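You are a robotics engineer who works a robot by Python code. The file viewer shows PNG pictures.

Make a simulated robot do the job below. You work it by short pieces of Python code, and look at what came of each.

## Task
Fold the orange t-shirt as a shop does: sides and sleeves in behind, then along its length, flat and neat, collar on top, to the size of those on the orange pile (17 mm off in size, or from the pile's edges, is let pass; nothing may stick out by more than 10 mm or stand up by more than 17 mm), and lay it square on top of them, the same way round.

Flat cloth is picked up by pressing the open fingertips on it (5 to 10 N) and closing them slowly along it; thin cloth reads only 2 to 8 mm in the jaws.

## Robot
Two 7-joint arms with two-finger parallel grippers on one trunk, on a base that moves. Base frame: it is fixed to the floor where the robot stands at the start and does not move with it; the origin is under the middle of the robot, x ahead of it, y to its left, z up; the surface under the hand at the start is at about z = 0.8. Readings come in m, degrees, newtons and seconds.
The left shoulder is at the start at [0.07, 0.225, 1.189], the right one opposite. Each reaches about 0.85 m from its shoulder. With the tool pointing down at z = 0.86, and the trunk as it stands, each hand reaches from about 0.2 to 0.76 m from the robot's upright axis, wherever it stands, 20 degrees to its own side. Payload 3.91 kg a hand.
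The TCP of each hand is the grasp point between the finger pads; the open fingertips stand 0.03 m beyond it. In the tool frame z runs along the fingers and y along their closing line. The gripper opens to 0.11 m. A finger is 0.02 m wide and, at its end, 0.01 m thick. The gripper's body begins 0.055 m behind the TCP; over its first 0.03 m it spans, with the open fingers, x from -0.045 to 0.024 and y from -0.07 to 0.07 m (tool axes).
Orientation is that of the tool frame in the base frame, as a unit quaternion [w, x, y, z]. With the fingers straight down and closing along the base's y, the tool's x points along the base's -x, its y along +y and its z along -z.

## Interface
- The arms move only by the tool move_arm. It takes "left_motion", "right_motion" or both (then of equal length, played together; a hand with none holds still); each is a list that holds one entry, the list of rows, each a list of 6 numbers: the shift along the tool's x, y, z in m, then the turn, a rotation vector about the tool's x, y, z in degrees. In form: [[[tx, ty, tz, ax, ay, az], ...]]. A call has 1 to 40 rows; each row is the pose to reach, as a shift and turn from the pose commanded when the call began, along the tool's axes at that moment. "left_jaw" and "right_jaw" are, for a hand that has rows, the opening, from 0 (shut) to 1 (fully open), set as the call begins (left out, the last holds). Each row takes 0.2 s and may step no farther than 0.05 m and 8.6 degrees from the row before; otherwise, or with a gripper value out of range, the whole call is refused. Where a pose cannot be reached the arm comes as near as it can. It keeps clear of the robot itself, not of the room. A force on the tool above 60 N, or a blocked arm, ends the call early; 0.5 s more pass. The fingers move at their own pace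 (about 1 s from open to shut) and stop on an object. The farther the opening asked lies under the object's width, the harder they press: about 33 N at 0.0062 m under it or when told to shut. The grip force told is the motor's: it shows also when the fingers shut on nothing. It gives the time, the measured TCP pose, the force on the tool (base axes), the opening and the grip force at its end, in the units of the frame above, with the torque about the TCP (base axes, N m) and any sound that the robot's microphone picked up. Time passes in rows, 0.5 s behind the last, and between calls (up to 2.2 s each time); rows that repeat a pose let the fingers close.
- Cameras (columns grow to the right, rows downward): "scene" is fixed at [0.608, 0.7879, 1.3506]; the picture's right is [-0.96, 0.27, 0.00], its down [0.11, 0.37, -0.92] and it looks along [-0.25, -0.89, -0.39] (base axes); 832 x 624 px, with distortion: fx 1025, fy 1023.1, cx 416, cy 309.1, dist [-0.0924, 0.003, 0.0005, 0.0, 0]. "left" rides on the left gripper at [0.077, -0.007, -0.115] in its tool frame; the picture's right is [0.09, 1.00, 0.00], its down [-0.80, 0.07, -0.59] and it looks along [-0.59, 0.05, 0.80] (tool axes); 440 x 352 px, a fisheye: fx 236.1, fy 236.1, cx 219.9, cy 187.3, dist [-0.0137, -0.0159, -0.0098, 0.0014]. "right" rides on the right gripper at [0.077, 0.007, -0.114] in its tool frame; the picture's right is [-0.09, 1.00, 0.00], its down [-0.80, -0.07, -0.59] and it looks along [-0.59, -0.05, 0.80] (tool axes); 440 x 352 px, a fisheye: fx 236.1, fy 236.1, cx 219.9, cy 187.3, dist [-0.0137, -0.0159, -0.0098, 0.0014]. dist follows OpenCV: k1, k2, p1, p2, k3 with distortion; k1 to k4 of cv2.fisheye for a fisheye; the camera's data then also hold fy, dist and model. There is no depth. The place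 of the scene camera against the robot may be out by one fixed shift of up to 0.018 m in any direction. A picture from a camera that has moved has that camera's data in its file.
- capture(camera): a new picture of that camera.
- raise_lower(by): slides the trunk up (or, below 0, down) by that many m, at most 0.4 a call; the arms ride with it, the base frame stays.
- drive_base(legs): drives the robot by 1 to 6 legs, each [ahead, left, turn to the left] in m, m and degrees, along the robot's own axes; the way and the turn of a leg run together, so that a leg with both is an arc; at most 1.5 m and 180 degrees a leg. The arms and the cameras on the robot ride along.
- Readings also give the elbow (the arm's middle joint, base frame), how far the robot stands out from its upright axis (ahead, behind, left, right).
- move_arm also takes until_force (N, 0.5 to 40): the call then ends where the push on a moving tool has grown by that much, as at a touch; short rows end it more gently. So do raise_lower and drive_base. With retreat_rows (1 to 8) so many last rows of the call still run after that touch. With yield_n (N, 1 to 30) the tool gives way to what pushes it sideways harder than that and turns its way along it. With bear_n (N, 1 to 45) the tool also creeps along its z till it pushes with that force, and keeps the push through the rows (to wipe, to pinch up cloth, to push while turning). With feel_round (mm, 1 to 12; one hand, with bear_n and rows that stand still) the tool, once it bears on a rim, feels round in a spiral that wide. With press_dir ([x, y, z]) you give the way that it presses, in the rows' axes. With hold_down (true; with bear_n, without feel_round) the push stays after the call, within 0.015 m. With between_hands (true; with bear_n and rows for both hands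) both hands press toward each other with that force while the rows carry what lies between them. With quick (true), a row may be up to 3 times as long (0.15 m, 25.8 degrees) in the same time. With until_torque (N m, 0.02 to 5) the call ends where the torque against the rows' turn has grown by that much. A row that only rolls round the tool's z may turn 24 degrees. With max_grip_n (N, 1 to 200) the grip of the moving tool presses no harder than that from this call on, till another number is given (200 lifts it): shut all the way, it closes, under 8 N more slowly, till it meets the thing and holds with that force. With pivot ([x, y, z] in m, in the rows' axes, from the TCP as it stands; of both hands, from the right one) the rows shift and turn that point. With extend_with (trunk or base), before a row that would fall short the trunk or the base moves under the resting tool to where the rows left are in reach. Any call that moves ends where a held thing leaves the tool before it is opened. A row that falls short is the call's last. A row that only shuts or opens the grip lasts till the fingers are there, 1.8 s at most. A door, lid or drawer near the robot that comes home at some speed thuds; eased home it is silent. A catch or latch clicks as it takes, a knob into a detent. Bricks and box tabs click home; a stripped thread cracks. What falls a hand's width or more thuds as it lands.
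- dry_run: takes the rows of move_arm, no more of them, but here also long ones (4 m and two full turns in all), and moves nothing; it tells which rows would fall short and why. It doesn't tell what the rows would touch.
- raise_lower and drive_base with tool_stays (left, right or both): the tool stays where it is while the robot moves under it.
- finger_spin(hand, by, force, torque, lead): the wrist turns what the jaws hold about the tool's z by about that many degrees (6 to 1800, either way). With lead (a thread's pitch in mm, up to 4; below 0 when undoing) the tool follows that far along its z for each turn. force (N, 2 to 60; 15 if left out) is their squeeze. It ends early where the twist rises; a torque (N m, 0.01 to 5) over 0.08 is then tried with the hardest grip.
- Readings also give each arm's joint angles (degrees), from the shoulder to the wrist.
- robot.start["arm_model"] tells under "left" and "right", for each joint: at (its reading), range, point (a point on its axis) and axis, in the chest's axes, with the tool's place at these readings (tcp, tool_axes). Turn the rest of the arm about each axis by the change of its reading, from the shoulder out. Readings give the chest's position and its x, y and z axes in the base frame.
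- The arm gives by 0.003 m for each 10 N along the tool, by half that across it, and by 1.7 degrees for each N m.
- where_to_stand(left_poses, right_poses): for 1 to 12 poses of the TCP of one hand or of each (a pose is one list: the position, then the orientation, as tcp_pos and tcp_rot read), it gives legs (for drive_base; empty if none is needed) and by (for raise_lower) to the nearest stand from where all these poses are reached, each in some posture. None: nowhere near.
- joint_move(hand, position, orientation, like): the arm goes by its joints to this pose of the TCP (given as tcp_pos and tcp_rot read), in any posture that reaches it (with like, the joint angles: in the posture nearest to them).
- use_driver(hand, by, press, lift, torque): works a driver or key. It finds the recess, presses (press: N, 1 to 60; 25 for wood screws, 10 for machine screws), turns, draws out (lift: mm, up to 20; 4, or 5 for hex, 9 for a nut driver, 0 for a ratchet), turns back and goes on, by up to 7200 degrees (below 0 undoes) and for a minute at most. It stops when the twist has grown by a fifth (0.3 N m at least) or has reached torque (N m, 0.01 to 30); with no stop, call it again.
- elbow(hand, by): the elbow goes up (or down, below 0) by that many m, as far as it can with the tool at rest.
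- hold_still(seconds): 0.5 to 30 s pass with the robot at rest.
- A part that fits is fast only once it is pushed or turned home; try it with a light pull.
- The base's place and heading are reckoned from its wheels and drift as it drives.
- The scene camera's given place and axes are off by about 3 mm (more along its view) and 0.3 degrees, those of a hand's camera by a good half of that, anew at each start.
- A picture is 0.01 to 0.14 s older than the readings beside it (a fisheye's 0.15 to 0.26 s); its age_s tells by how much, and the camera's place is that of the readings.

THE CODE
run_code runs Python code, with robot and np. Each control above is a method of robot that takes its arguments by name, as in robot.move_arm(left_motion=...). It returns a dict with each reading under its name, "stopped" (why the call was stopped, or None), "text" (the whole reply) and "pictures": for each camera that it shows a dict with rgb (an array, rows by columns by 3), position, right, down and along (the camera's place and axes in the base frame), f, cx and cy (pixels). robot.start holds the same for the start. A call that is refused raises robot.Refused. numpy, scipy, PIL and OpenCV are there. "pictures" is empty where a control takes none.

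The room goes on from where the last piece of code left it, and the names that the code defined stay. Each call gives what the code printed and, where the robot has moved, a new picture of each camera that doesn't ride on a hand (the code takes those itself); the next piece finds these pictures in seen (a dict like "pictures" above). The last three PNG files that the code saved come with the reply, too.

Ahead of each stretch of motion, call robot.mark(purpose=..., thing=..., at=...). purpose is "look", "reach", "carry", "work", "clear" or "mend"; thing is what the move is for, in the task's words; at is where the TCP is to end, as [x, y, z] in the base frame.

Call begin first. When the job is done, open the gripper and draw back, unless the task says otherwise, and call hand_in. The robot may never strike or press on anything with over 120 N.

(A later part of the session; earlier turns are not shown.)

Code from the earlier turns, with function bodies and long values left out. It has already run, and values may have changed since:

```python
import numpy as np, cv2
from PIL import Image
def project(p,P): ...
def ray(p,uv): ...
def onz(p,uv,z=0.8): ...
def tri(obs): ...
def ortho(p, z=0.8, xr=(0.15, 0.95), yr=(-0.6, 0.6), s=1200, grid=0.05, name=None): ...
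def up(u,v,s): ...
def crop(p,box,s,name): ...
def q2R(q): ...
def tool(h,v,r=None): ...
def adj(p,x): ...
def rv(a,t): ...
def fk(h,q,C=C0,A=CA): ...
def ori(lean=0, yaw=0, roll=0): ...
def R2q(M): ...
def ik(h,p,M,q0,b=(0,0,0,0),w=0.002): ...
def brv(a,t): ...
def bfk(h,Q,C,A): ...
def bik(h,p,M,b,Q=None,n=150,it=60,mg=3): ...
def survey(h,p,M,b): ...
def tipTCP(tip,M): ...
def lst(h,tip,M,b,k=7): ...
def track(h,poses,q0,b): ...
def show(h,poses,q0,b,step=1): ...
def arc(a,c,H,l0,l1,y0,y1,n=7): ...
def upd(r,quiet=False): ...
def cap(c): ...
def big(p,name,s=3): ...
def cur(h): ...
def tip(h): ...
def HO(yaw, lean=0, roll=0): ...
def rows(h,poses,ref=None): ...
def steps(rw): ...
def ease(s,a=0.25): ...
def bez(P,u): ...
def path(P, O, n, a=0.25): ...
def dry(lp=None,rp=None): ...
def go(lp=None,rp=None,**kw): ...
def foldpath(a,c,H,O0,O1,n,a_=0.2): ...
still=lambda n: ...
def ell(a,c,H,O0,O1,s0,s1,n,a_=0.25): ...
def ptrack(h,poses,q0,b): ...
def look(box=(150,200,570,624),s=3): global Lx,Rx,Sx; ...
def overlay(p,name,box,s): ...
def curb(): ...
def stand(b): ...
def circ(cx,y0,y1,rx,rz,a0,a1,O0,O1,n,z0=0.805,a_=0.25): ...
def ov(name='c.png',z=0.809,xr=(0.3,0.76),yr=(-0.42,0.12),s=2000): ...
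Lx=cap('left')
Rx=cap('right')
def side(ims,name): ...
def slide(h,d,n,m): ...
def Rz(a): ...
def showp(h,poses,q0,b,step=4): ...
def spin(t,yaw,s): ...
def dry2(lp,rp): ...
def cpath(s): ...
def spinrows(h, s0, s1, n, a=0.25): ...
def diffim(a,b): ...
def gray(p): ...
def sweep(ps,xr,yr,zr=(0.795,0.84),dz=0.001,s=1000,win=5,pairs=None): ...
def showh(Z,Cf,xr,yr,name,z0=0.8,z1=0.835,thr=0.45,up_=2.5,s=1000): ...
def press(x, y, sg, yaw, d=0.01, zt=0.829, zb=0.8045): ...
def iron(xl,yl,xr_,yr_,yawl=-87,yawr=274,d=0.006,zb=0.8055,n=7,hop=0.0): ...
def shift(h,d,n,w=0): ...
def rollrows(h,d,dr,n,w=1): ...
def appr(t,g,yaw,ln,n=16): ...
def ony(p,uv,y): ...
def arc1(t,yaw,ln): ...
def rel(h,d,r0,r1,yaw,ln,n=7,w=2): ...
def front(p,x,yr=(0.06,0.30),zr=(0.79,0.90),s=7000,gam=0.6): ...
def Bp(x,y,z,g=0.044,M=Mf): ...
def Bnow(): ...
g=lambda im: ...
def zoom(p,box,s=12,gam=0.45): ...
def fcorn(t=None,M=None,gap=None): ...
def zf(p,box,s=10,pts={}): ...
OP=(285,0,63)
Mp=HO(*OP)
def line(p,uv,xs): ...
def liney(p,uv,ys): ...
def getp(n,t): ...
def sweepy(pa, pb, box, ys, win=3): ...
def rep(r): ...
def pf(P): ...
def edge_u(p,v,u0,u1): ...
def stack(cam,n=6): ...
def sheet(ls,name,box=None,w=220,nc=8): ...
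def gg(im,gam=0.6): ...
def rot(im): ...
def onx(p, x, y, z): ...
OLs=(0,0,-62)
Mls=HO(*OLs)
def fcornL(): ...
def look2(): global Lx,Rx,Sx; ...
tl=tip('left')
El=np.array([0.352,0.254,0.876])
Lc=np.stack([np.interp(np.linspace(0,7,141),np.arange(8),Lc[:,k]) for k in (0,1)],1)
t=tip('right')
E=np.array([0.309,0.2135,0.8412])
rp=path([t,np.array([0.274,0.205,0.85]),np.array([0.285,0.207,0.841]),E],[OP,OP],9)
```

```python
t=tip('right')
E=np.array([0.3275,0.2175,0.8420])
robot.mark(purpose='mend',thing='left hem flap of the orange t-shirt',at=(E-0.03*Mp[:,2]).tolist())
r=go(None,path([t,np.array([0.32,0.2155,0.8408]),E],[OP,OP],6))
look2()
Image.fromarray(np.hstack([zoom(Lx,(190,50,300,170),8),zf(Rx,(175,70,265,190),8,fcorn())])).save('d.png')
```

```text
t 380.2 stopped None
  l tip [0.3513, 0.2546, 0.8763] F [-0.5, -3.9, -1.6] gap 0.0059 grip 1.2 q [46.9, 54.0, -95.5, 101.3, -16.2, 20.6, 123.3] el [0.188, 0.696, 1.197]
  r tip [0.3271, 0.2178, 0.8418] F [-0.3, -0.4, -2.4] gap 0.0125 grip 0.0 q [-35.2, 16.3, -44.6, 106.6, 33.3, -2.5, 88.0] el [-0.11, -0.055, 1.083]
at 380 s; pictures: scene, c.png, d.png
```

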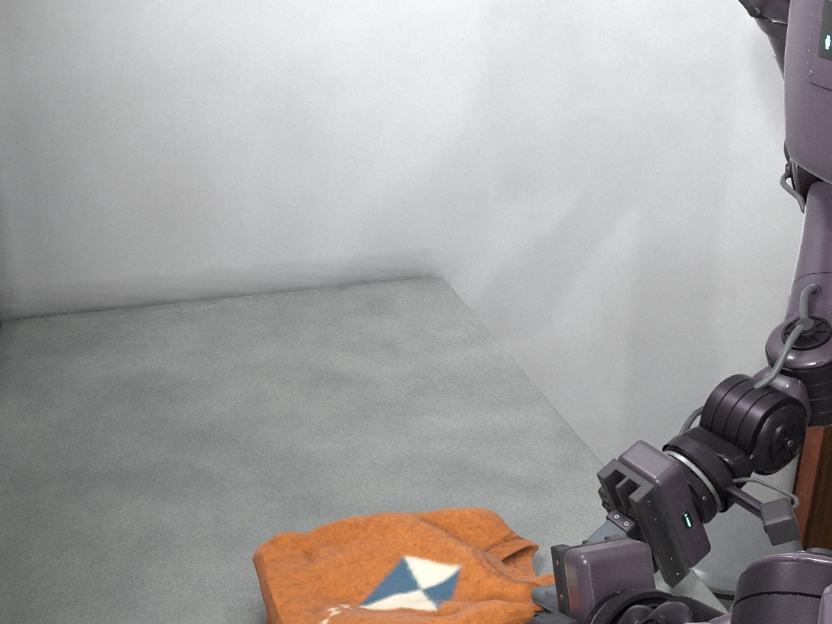

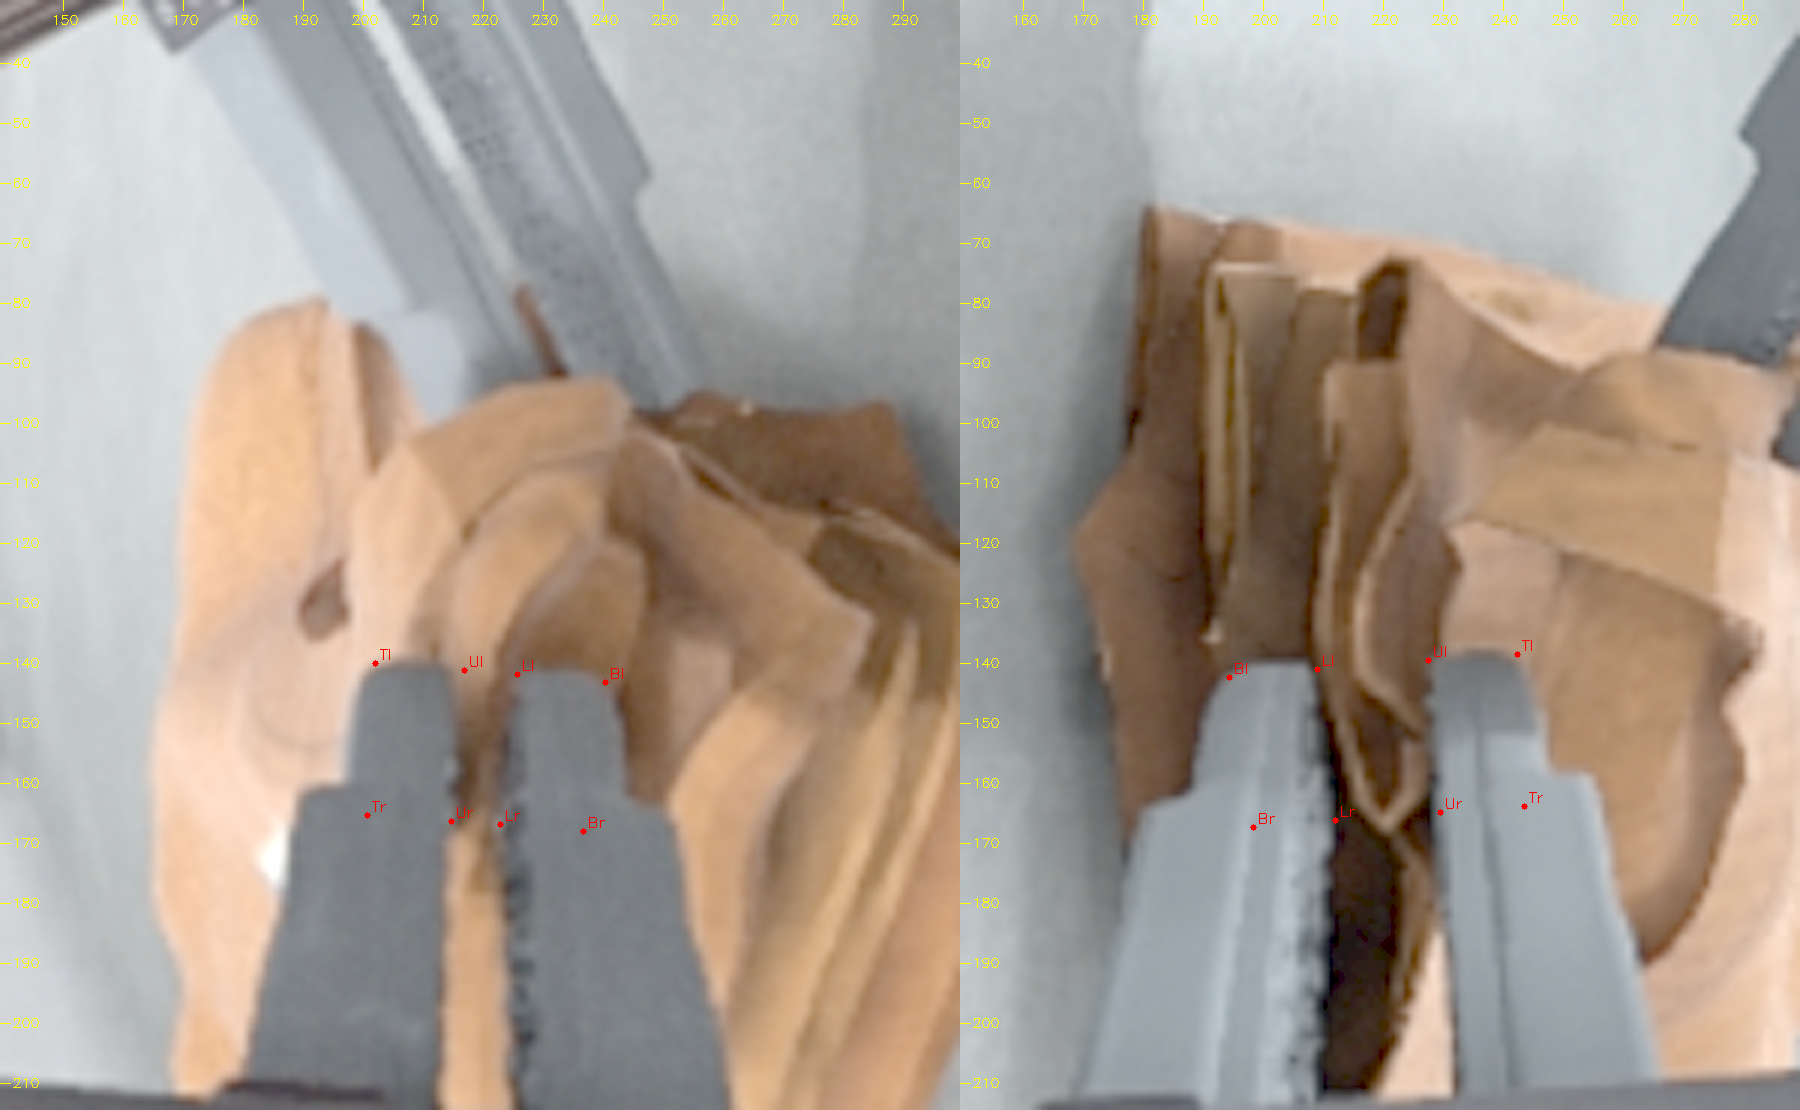

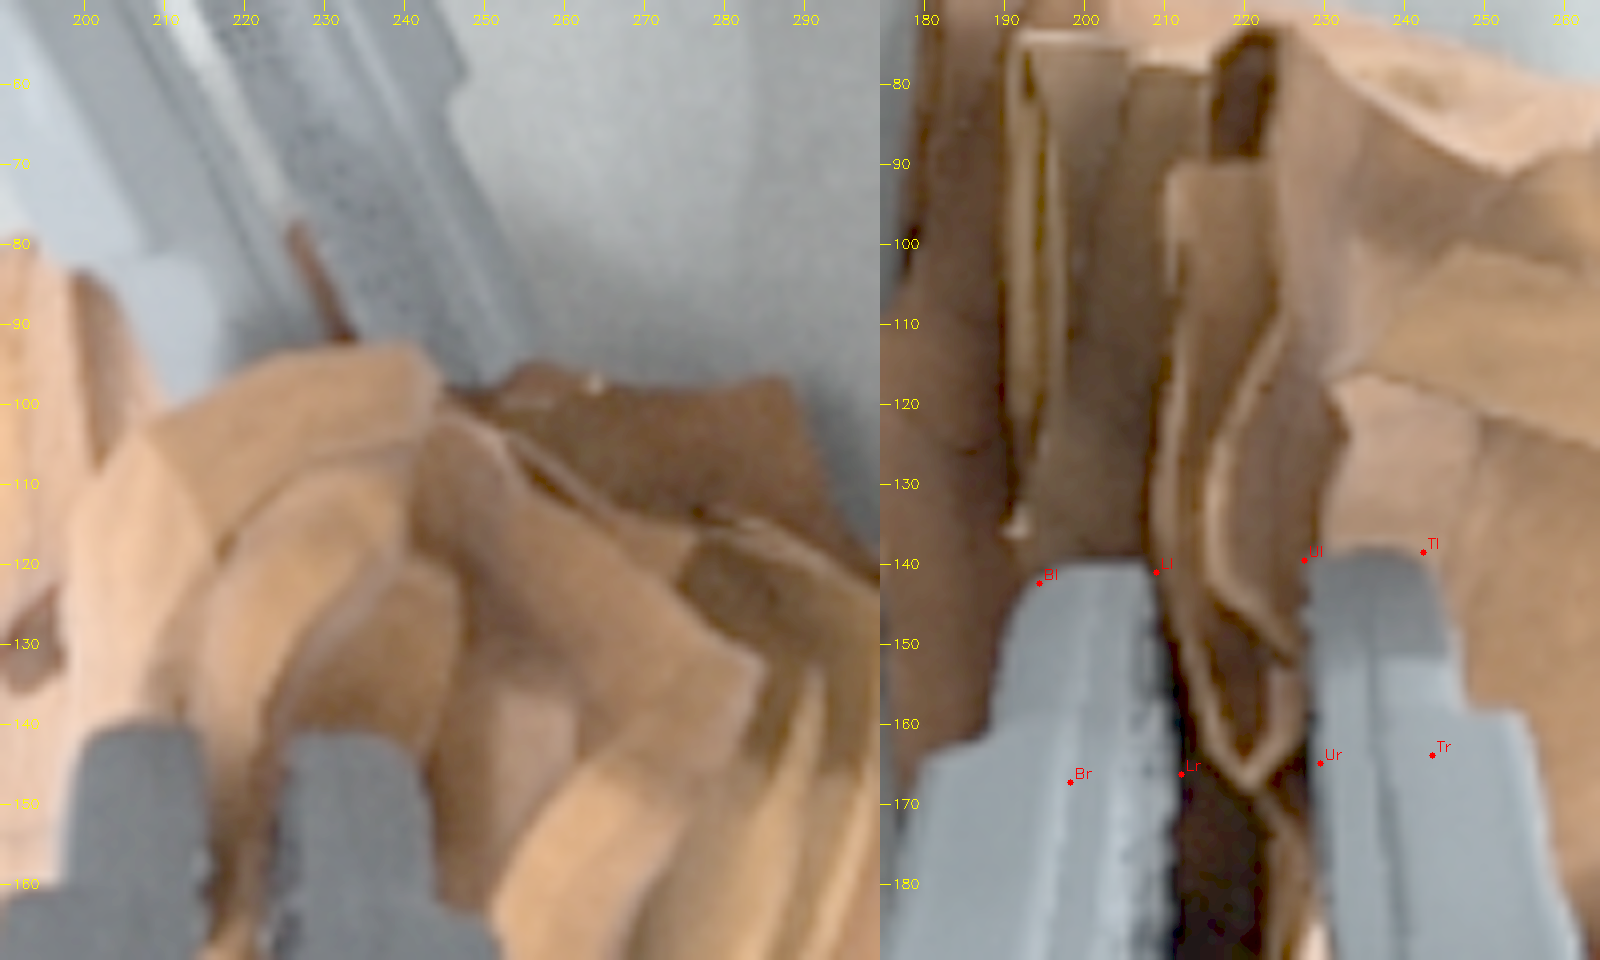

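```python
Lq3,Rq3=Lx,Rx
def curve(pts,n=200):
    P=np.array(pts,float);s=np.linspace(0,len(P)-1,n);return np.stack([np.interp(s,np.arange(len(P)),P[:,k]) for k in (0,1)],1)
def match(Lc,uvs):
    t=tip('right');M=cur('right')[1]
    for uv in uvs:
        b=min((tri([(Lx,tuple(a)),(Rx,uv)])+(a,) for a in Lc),key=lambda z:z[1][0]);print(uv,b[0].round(4),b[1][0],b[2].round(1),'tool',((b[0]-t)@M*1000).round(1))
match(curve([(244,100),(248,102),(252,105.5),(256,110),(262,114),(268,119),(276,126),(284,132)]),[(225,100),(224,110),(218,122),(215.5,135),(218,144)])
match(curve([(244,99),(249,101),(253,103.5),(258,108),(264,112.5),(270,115),(276,116.5)]),[(211,92),(211,110),(209.5,125),(209,138),(211,148)])
print('hem tip',tri([(Lx,(285,132.5)),(Rx,(224,72.5))]))
print('pile collar',tri([(Lx,(264,97)),(Rx,(191.5,135.5))]))
print({k:v.round(4).tolist() for k,v in fcorn().items()})
Image.fromarray(zf(Lx,(215,70,295,140),14,fcorn())).save('d.png')
```

```text
(225, 100) [0.3227 0.2549 0.8465] 0.0 [261.  113.3] tool [37.   6.7  2.5]
(224, 110) [0.3224 0.2484 0.8463] 0.0 [256. 110.] tool [30.8  5.5  0.8]
(218, 122) [0.3239 0.2399 0.8415] 0.0 [254.3 108.1] tool [22.3  0.9  2.4]
(215.5, 135) [0.3225 0.2313 0.8407] 0.0 [249.1 102.9] tool [14.3 -1.5 -0.4]
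(218, 144) [0.3216 0.2258 0.8426] 0.0005 [244. 100.] tool [ 9.2 -0.7 -3.3]
(211, 92) [0.3238 0.2596 0.8359] 0.0003 [275.8 116.5] tool [41.4 -1.8  9.3]
(211, 110) [0.3262 0.2474 0.8347] 0.0 [266.6 113.6] tool [28.9 -3.2  9.1]
(209.5, 125) [0.326  0.237  0.8339] 0.0 [259.4 109. ] tool [18.9 -5.2  7. ]
(209, 138) [0.3237 0.2284 0.835 ] 0.0 [252.5 103.2] tool [11.1 -6.3  2.6]
(211, 148) [0.3226 0.2219 0.8374] 0.0 [245.8  99.7] tool [ 5.1 -5.4 -1. ]
hem tip (array([0.33009779, 0.27421884, 0.84027356]), [0.0012, 0.0012])
pile collar (array([0.31794831, 0.22979449, 0.82486636]), [0.0003, 0.0003])
{'Bl': [0.3174, 0.2255, 0.8273], 'Br': [0.3225, 0.2062, 0.8274], 'Ll': [0.3218, 0.2267, 0.8362], 'Lr': [0.3269, 0.2074, 0.8363], 'Ul': [0.3273, 0.2282, 0.8473], 'Ur': [0.3324, 0.2088, 0.8474], 'Tl': [0.3317, 0.2294, 0.8562], 'Tr': [0.3368, 0.21, 0.8563]}
at 380 s; pictures: d.png
```

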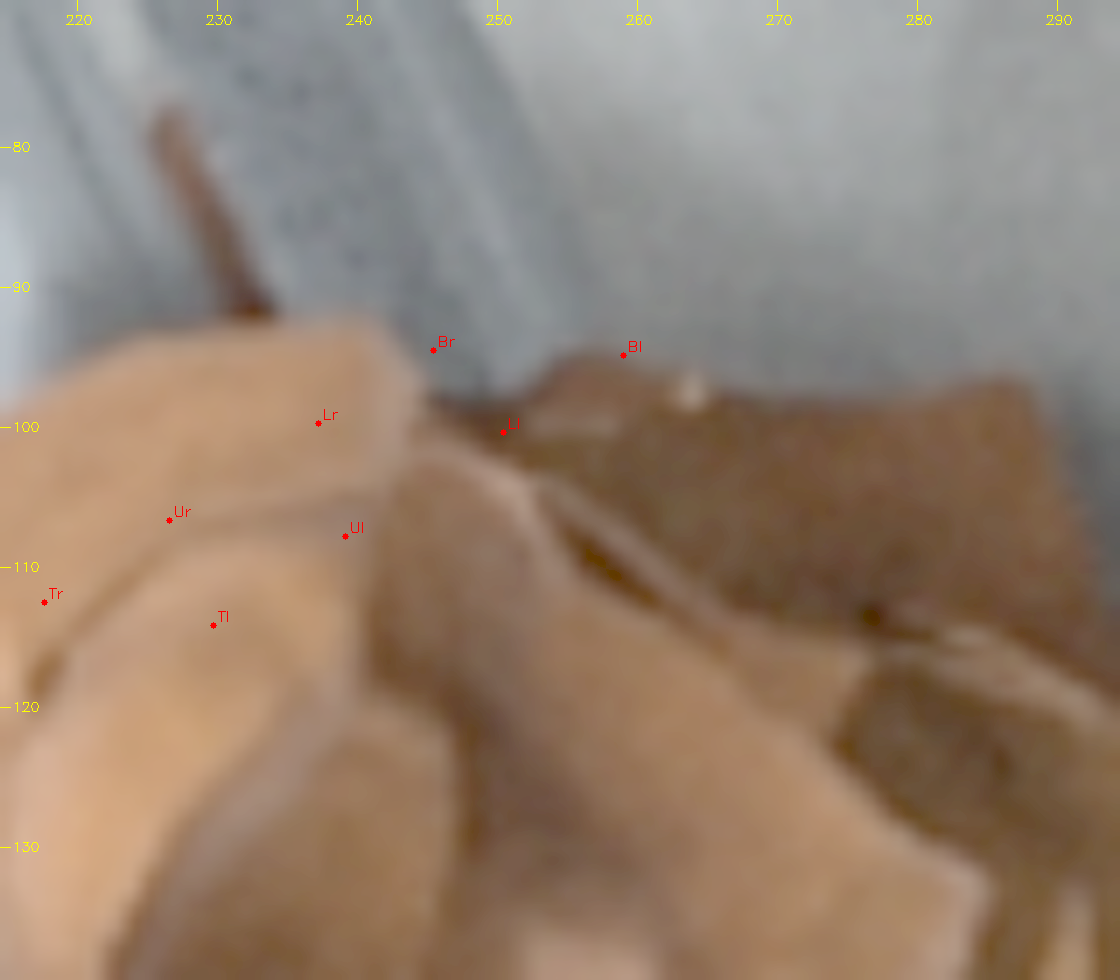

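```python
t=tip('right')
E=np.array([0.3295,0.2185,0.8455])
robot.mark(purpose='mend',thing='left hem flap of the orange t-shirt',at=(E-0.03*Mp[:,2]).tolist())
r=go(None,path([t,np.array([0.3275,0.218,0.8455]),E],[OP,OP],3))
look2()
Image.fromarray(np.hstack([zoom(Lx,(190,50,300,170),8),zf(Rx,(175,70,265,190),8,fcorn())])).save('d.png')
```

```text
t 381.3 stopped None
  l tip [0.3513, 0.2546, 0.8763] F [-0.5, -3.8, -1.6] gap 0.0059 grip 0.8 q [46.9, 54.0, -95.5, 101.3, -16.2, 20.6, 123.3] el [0.188, 0.696, 1.197]
  r tip [0.3295, 0.2187, 0.8452] F [1.4, 0.5, -1.7] gap 0.0125 grip 0.5 q [-35.0, 16.7, -44.4, 107.4, 32.6, -3.0, 88.3] el [-0.109, -0.057, 1.083]
at 381 s; pictures: scene, c.png, d.png
```

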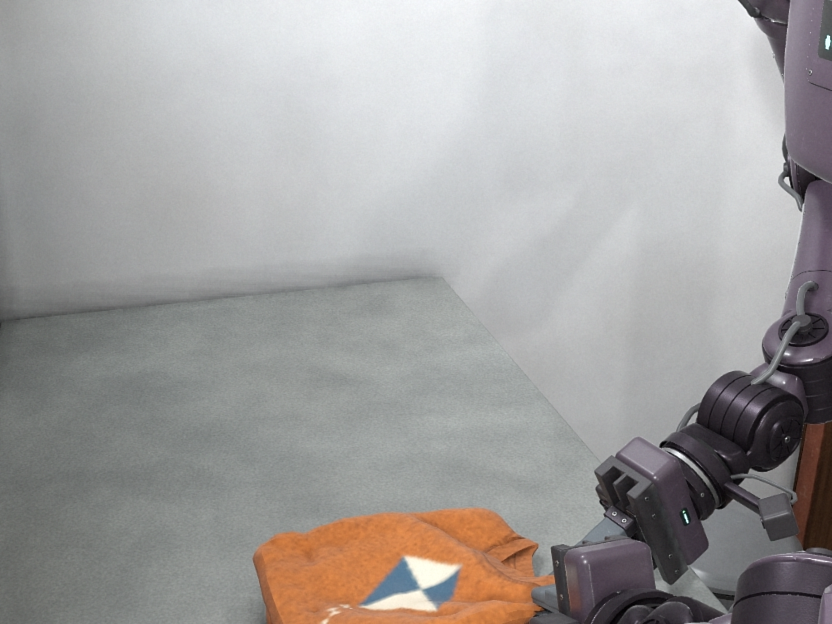

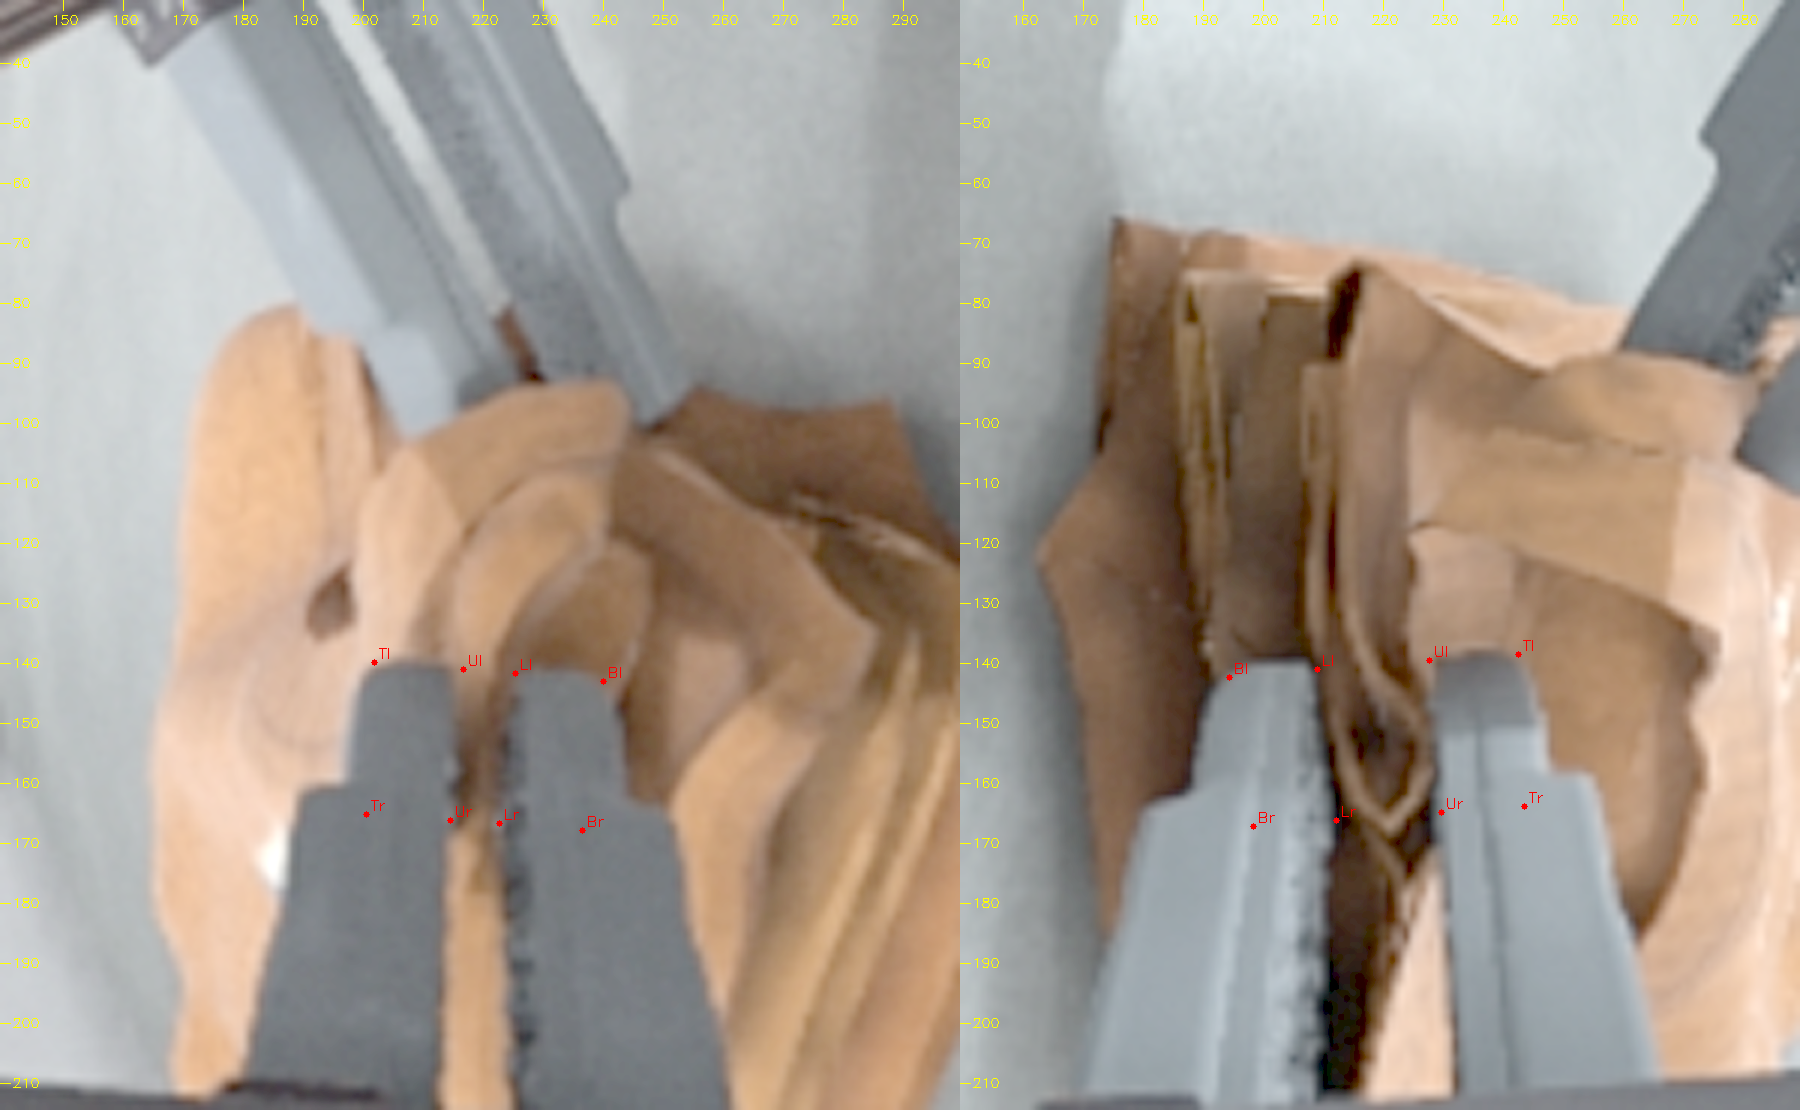

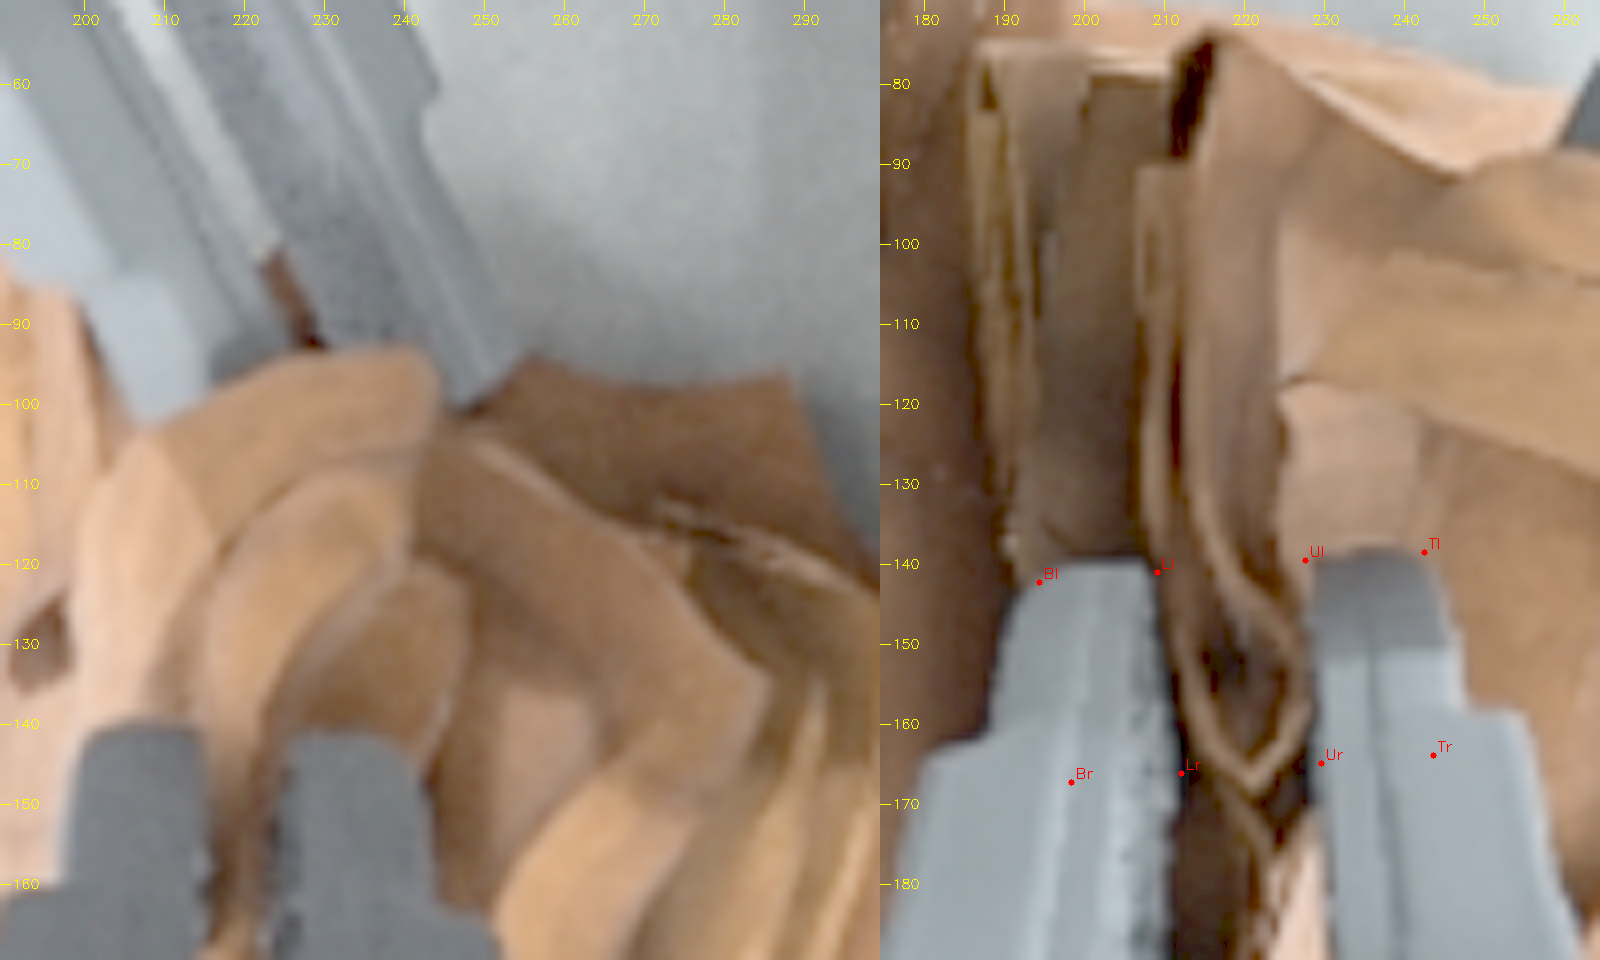

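```python
t=np.array([0.3295,0.2185,0.8455])
robot.mark(purpose='mend',thing='left hem flap of the orange t-shirt',at=(t-0.03*Mp[:,2]).tolist())
r=go(None,[(t,Mp)]*2,right_jaw=0.0)
look2()
Image.fromarray(np.hstack([zoom(Lx,(190,50,300,170),8),zf(Rx,(175,70,265,190),8,fcorn())])).save('d.png')
```

```text
t 382.2 stopped None
  l tip [0.3513, 0.2545, 0.8764] F [-0.6, -3.9, -1.6] gap 0.0059 grip 0.7 q [47.0, 54.0, -95.5, 101.4, -16.2, 20.6, 123.4] el [0.187, 0.696, 1.197]
  r tip [0.33, 0.2182, 0.8456] F [1.5, 0.1, -1.5] gap 0.0019 grip 26.5 q [-34.6, 16.7, -45.2, 107.3, 33.9, -3.4, 87.7] el [-0.108, -0.057, 1.082]
at 382 s; pictures: scene, c.png, d.png
```

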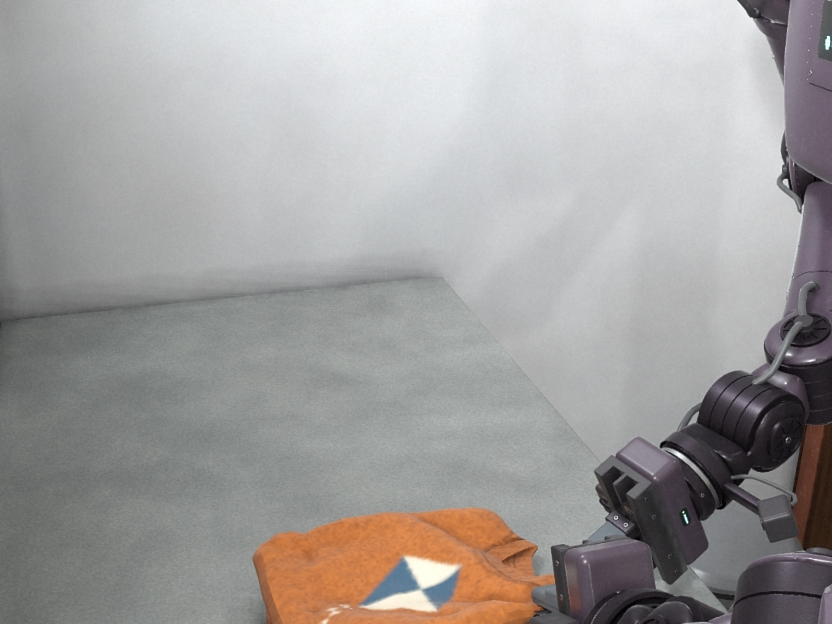

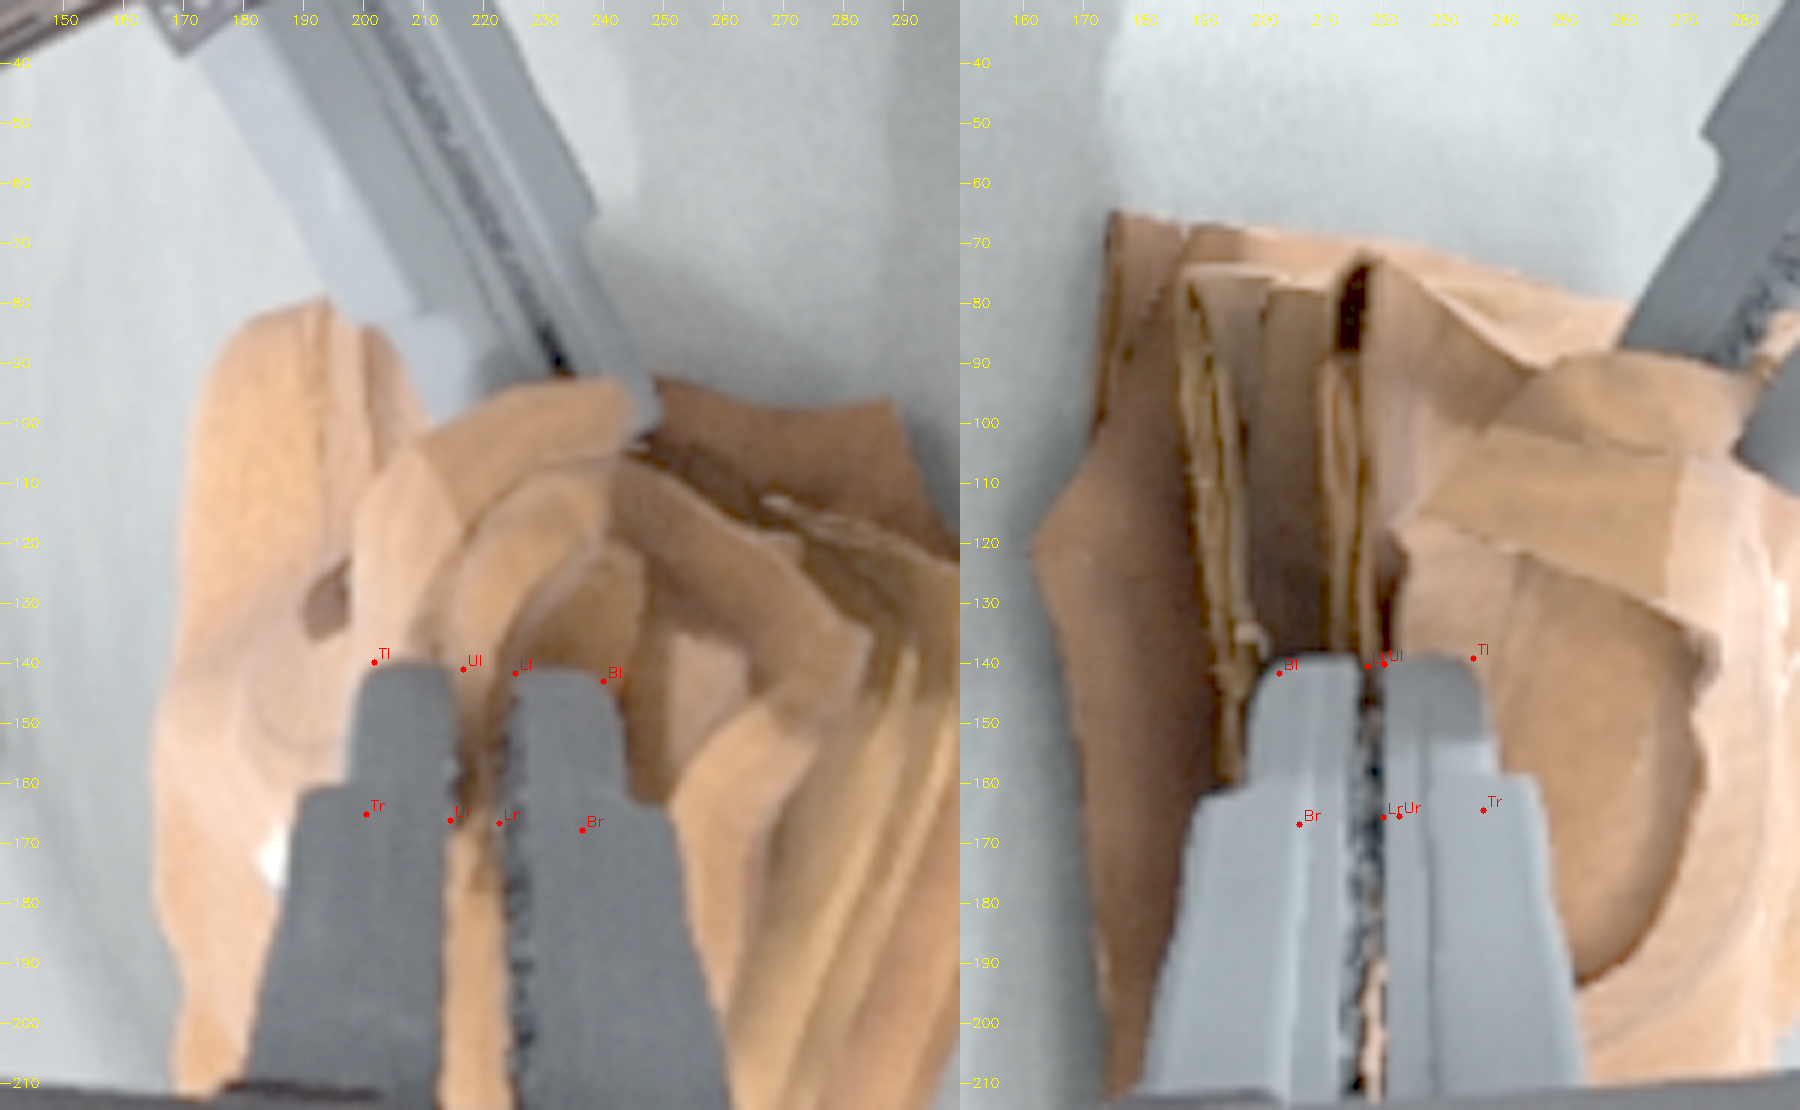

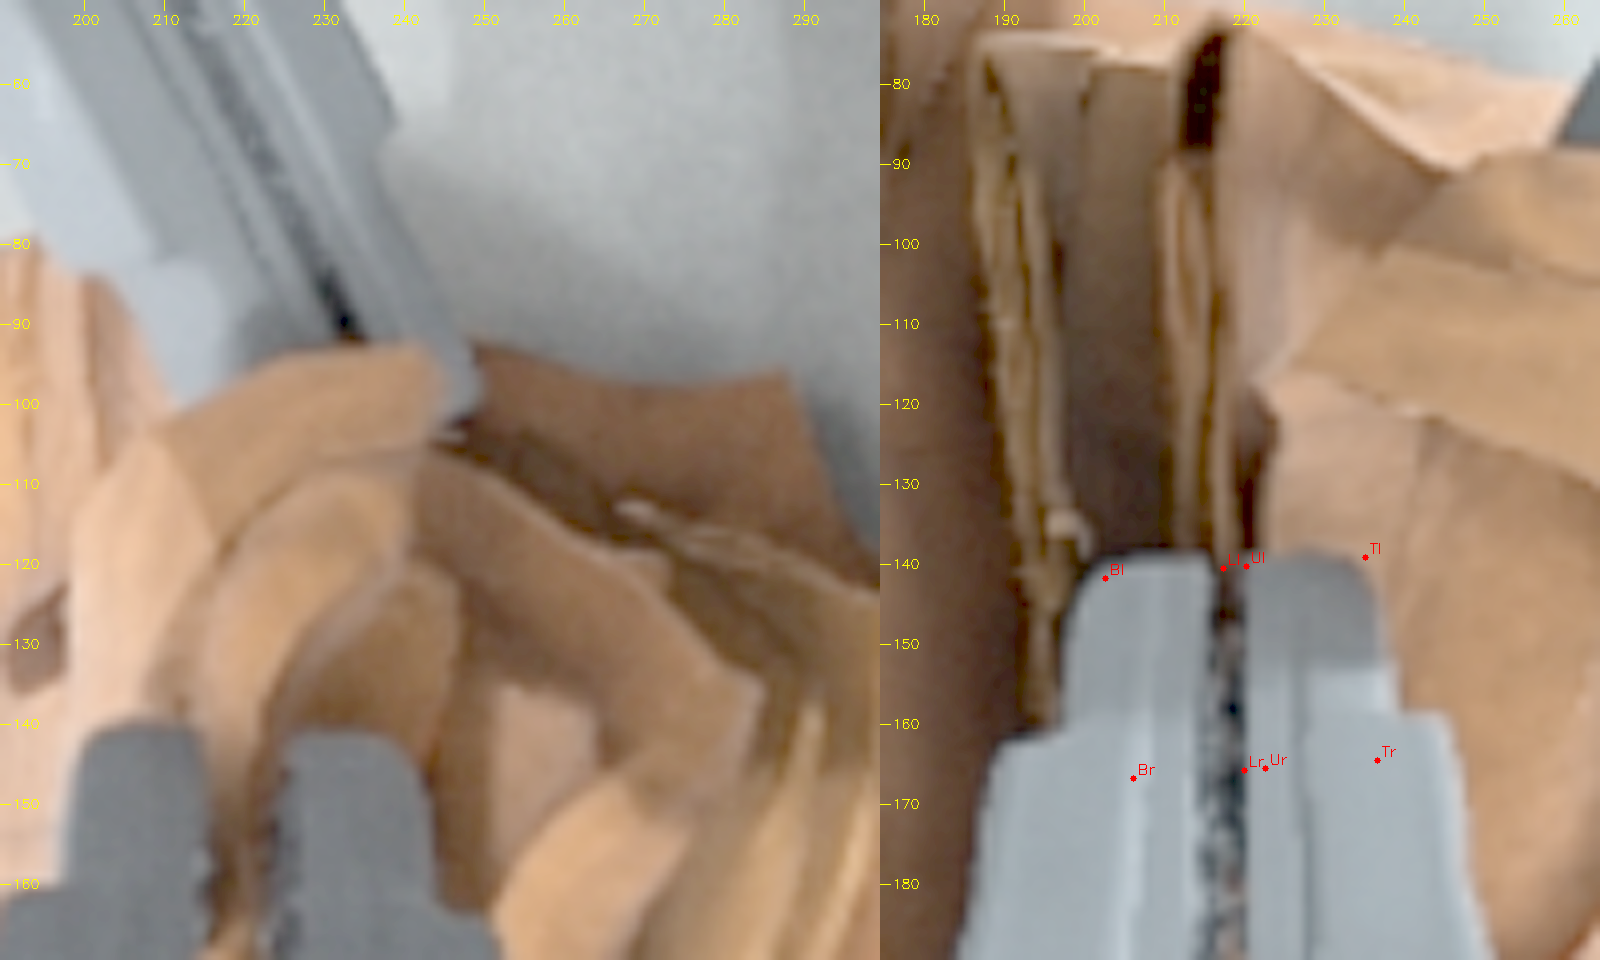

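```python
t=tip('right')
E=np.array([0.3285,0.199,0.8475])
robot.mark(purpose='mend',thing='left hem flap of the orange t-shirt',at=(E-0.03*Mp[:,2]).tolist())
r=go(None,path([t,np.array([0.3285,0.213,0.848]),E],[OP,OP],7))
look2()
Image.fromarray(np.hstack([zoom(Lx,(190,50,300,170),8),zf(Rx,(175,40,265,160),8,fcorn())])).save('d.png')
```

```text
t 384.0 stopped None
  l tip [0.3513, 0.2544, 0.8763] F [-0.6, -4.0, -1.6] gap 0.0059 grip 0.6 q [47.0, 54.0, -95.5, 101.4, -16.2, 20.6, 123.4] el [0.187, 0.696, 1.197]
  r tip [0.3283, 0.1992, 0.8476] F [4.6, 0.8, -1.0] gap 0.0019 grip 26.2 q [-36.1, 19.7, -43.3, 109.4, 32.5, -3.3, 90.0] el [-0.111, -0.073, 1.089]
at 384 s; pictures: scene, c.png, d.png
```

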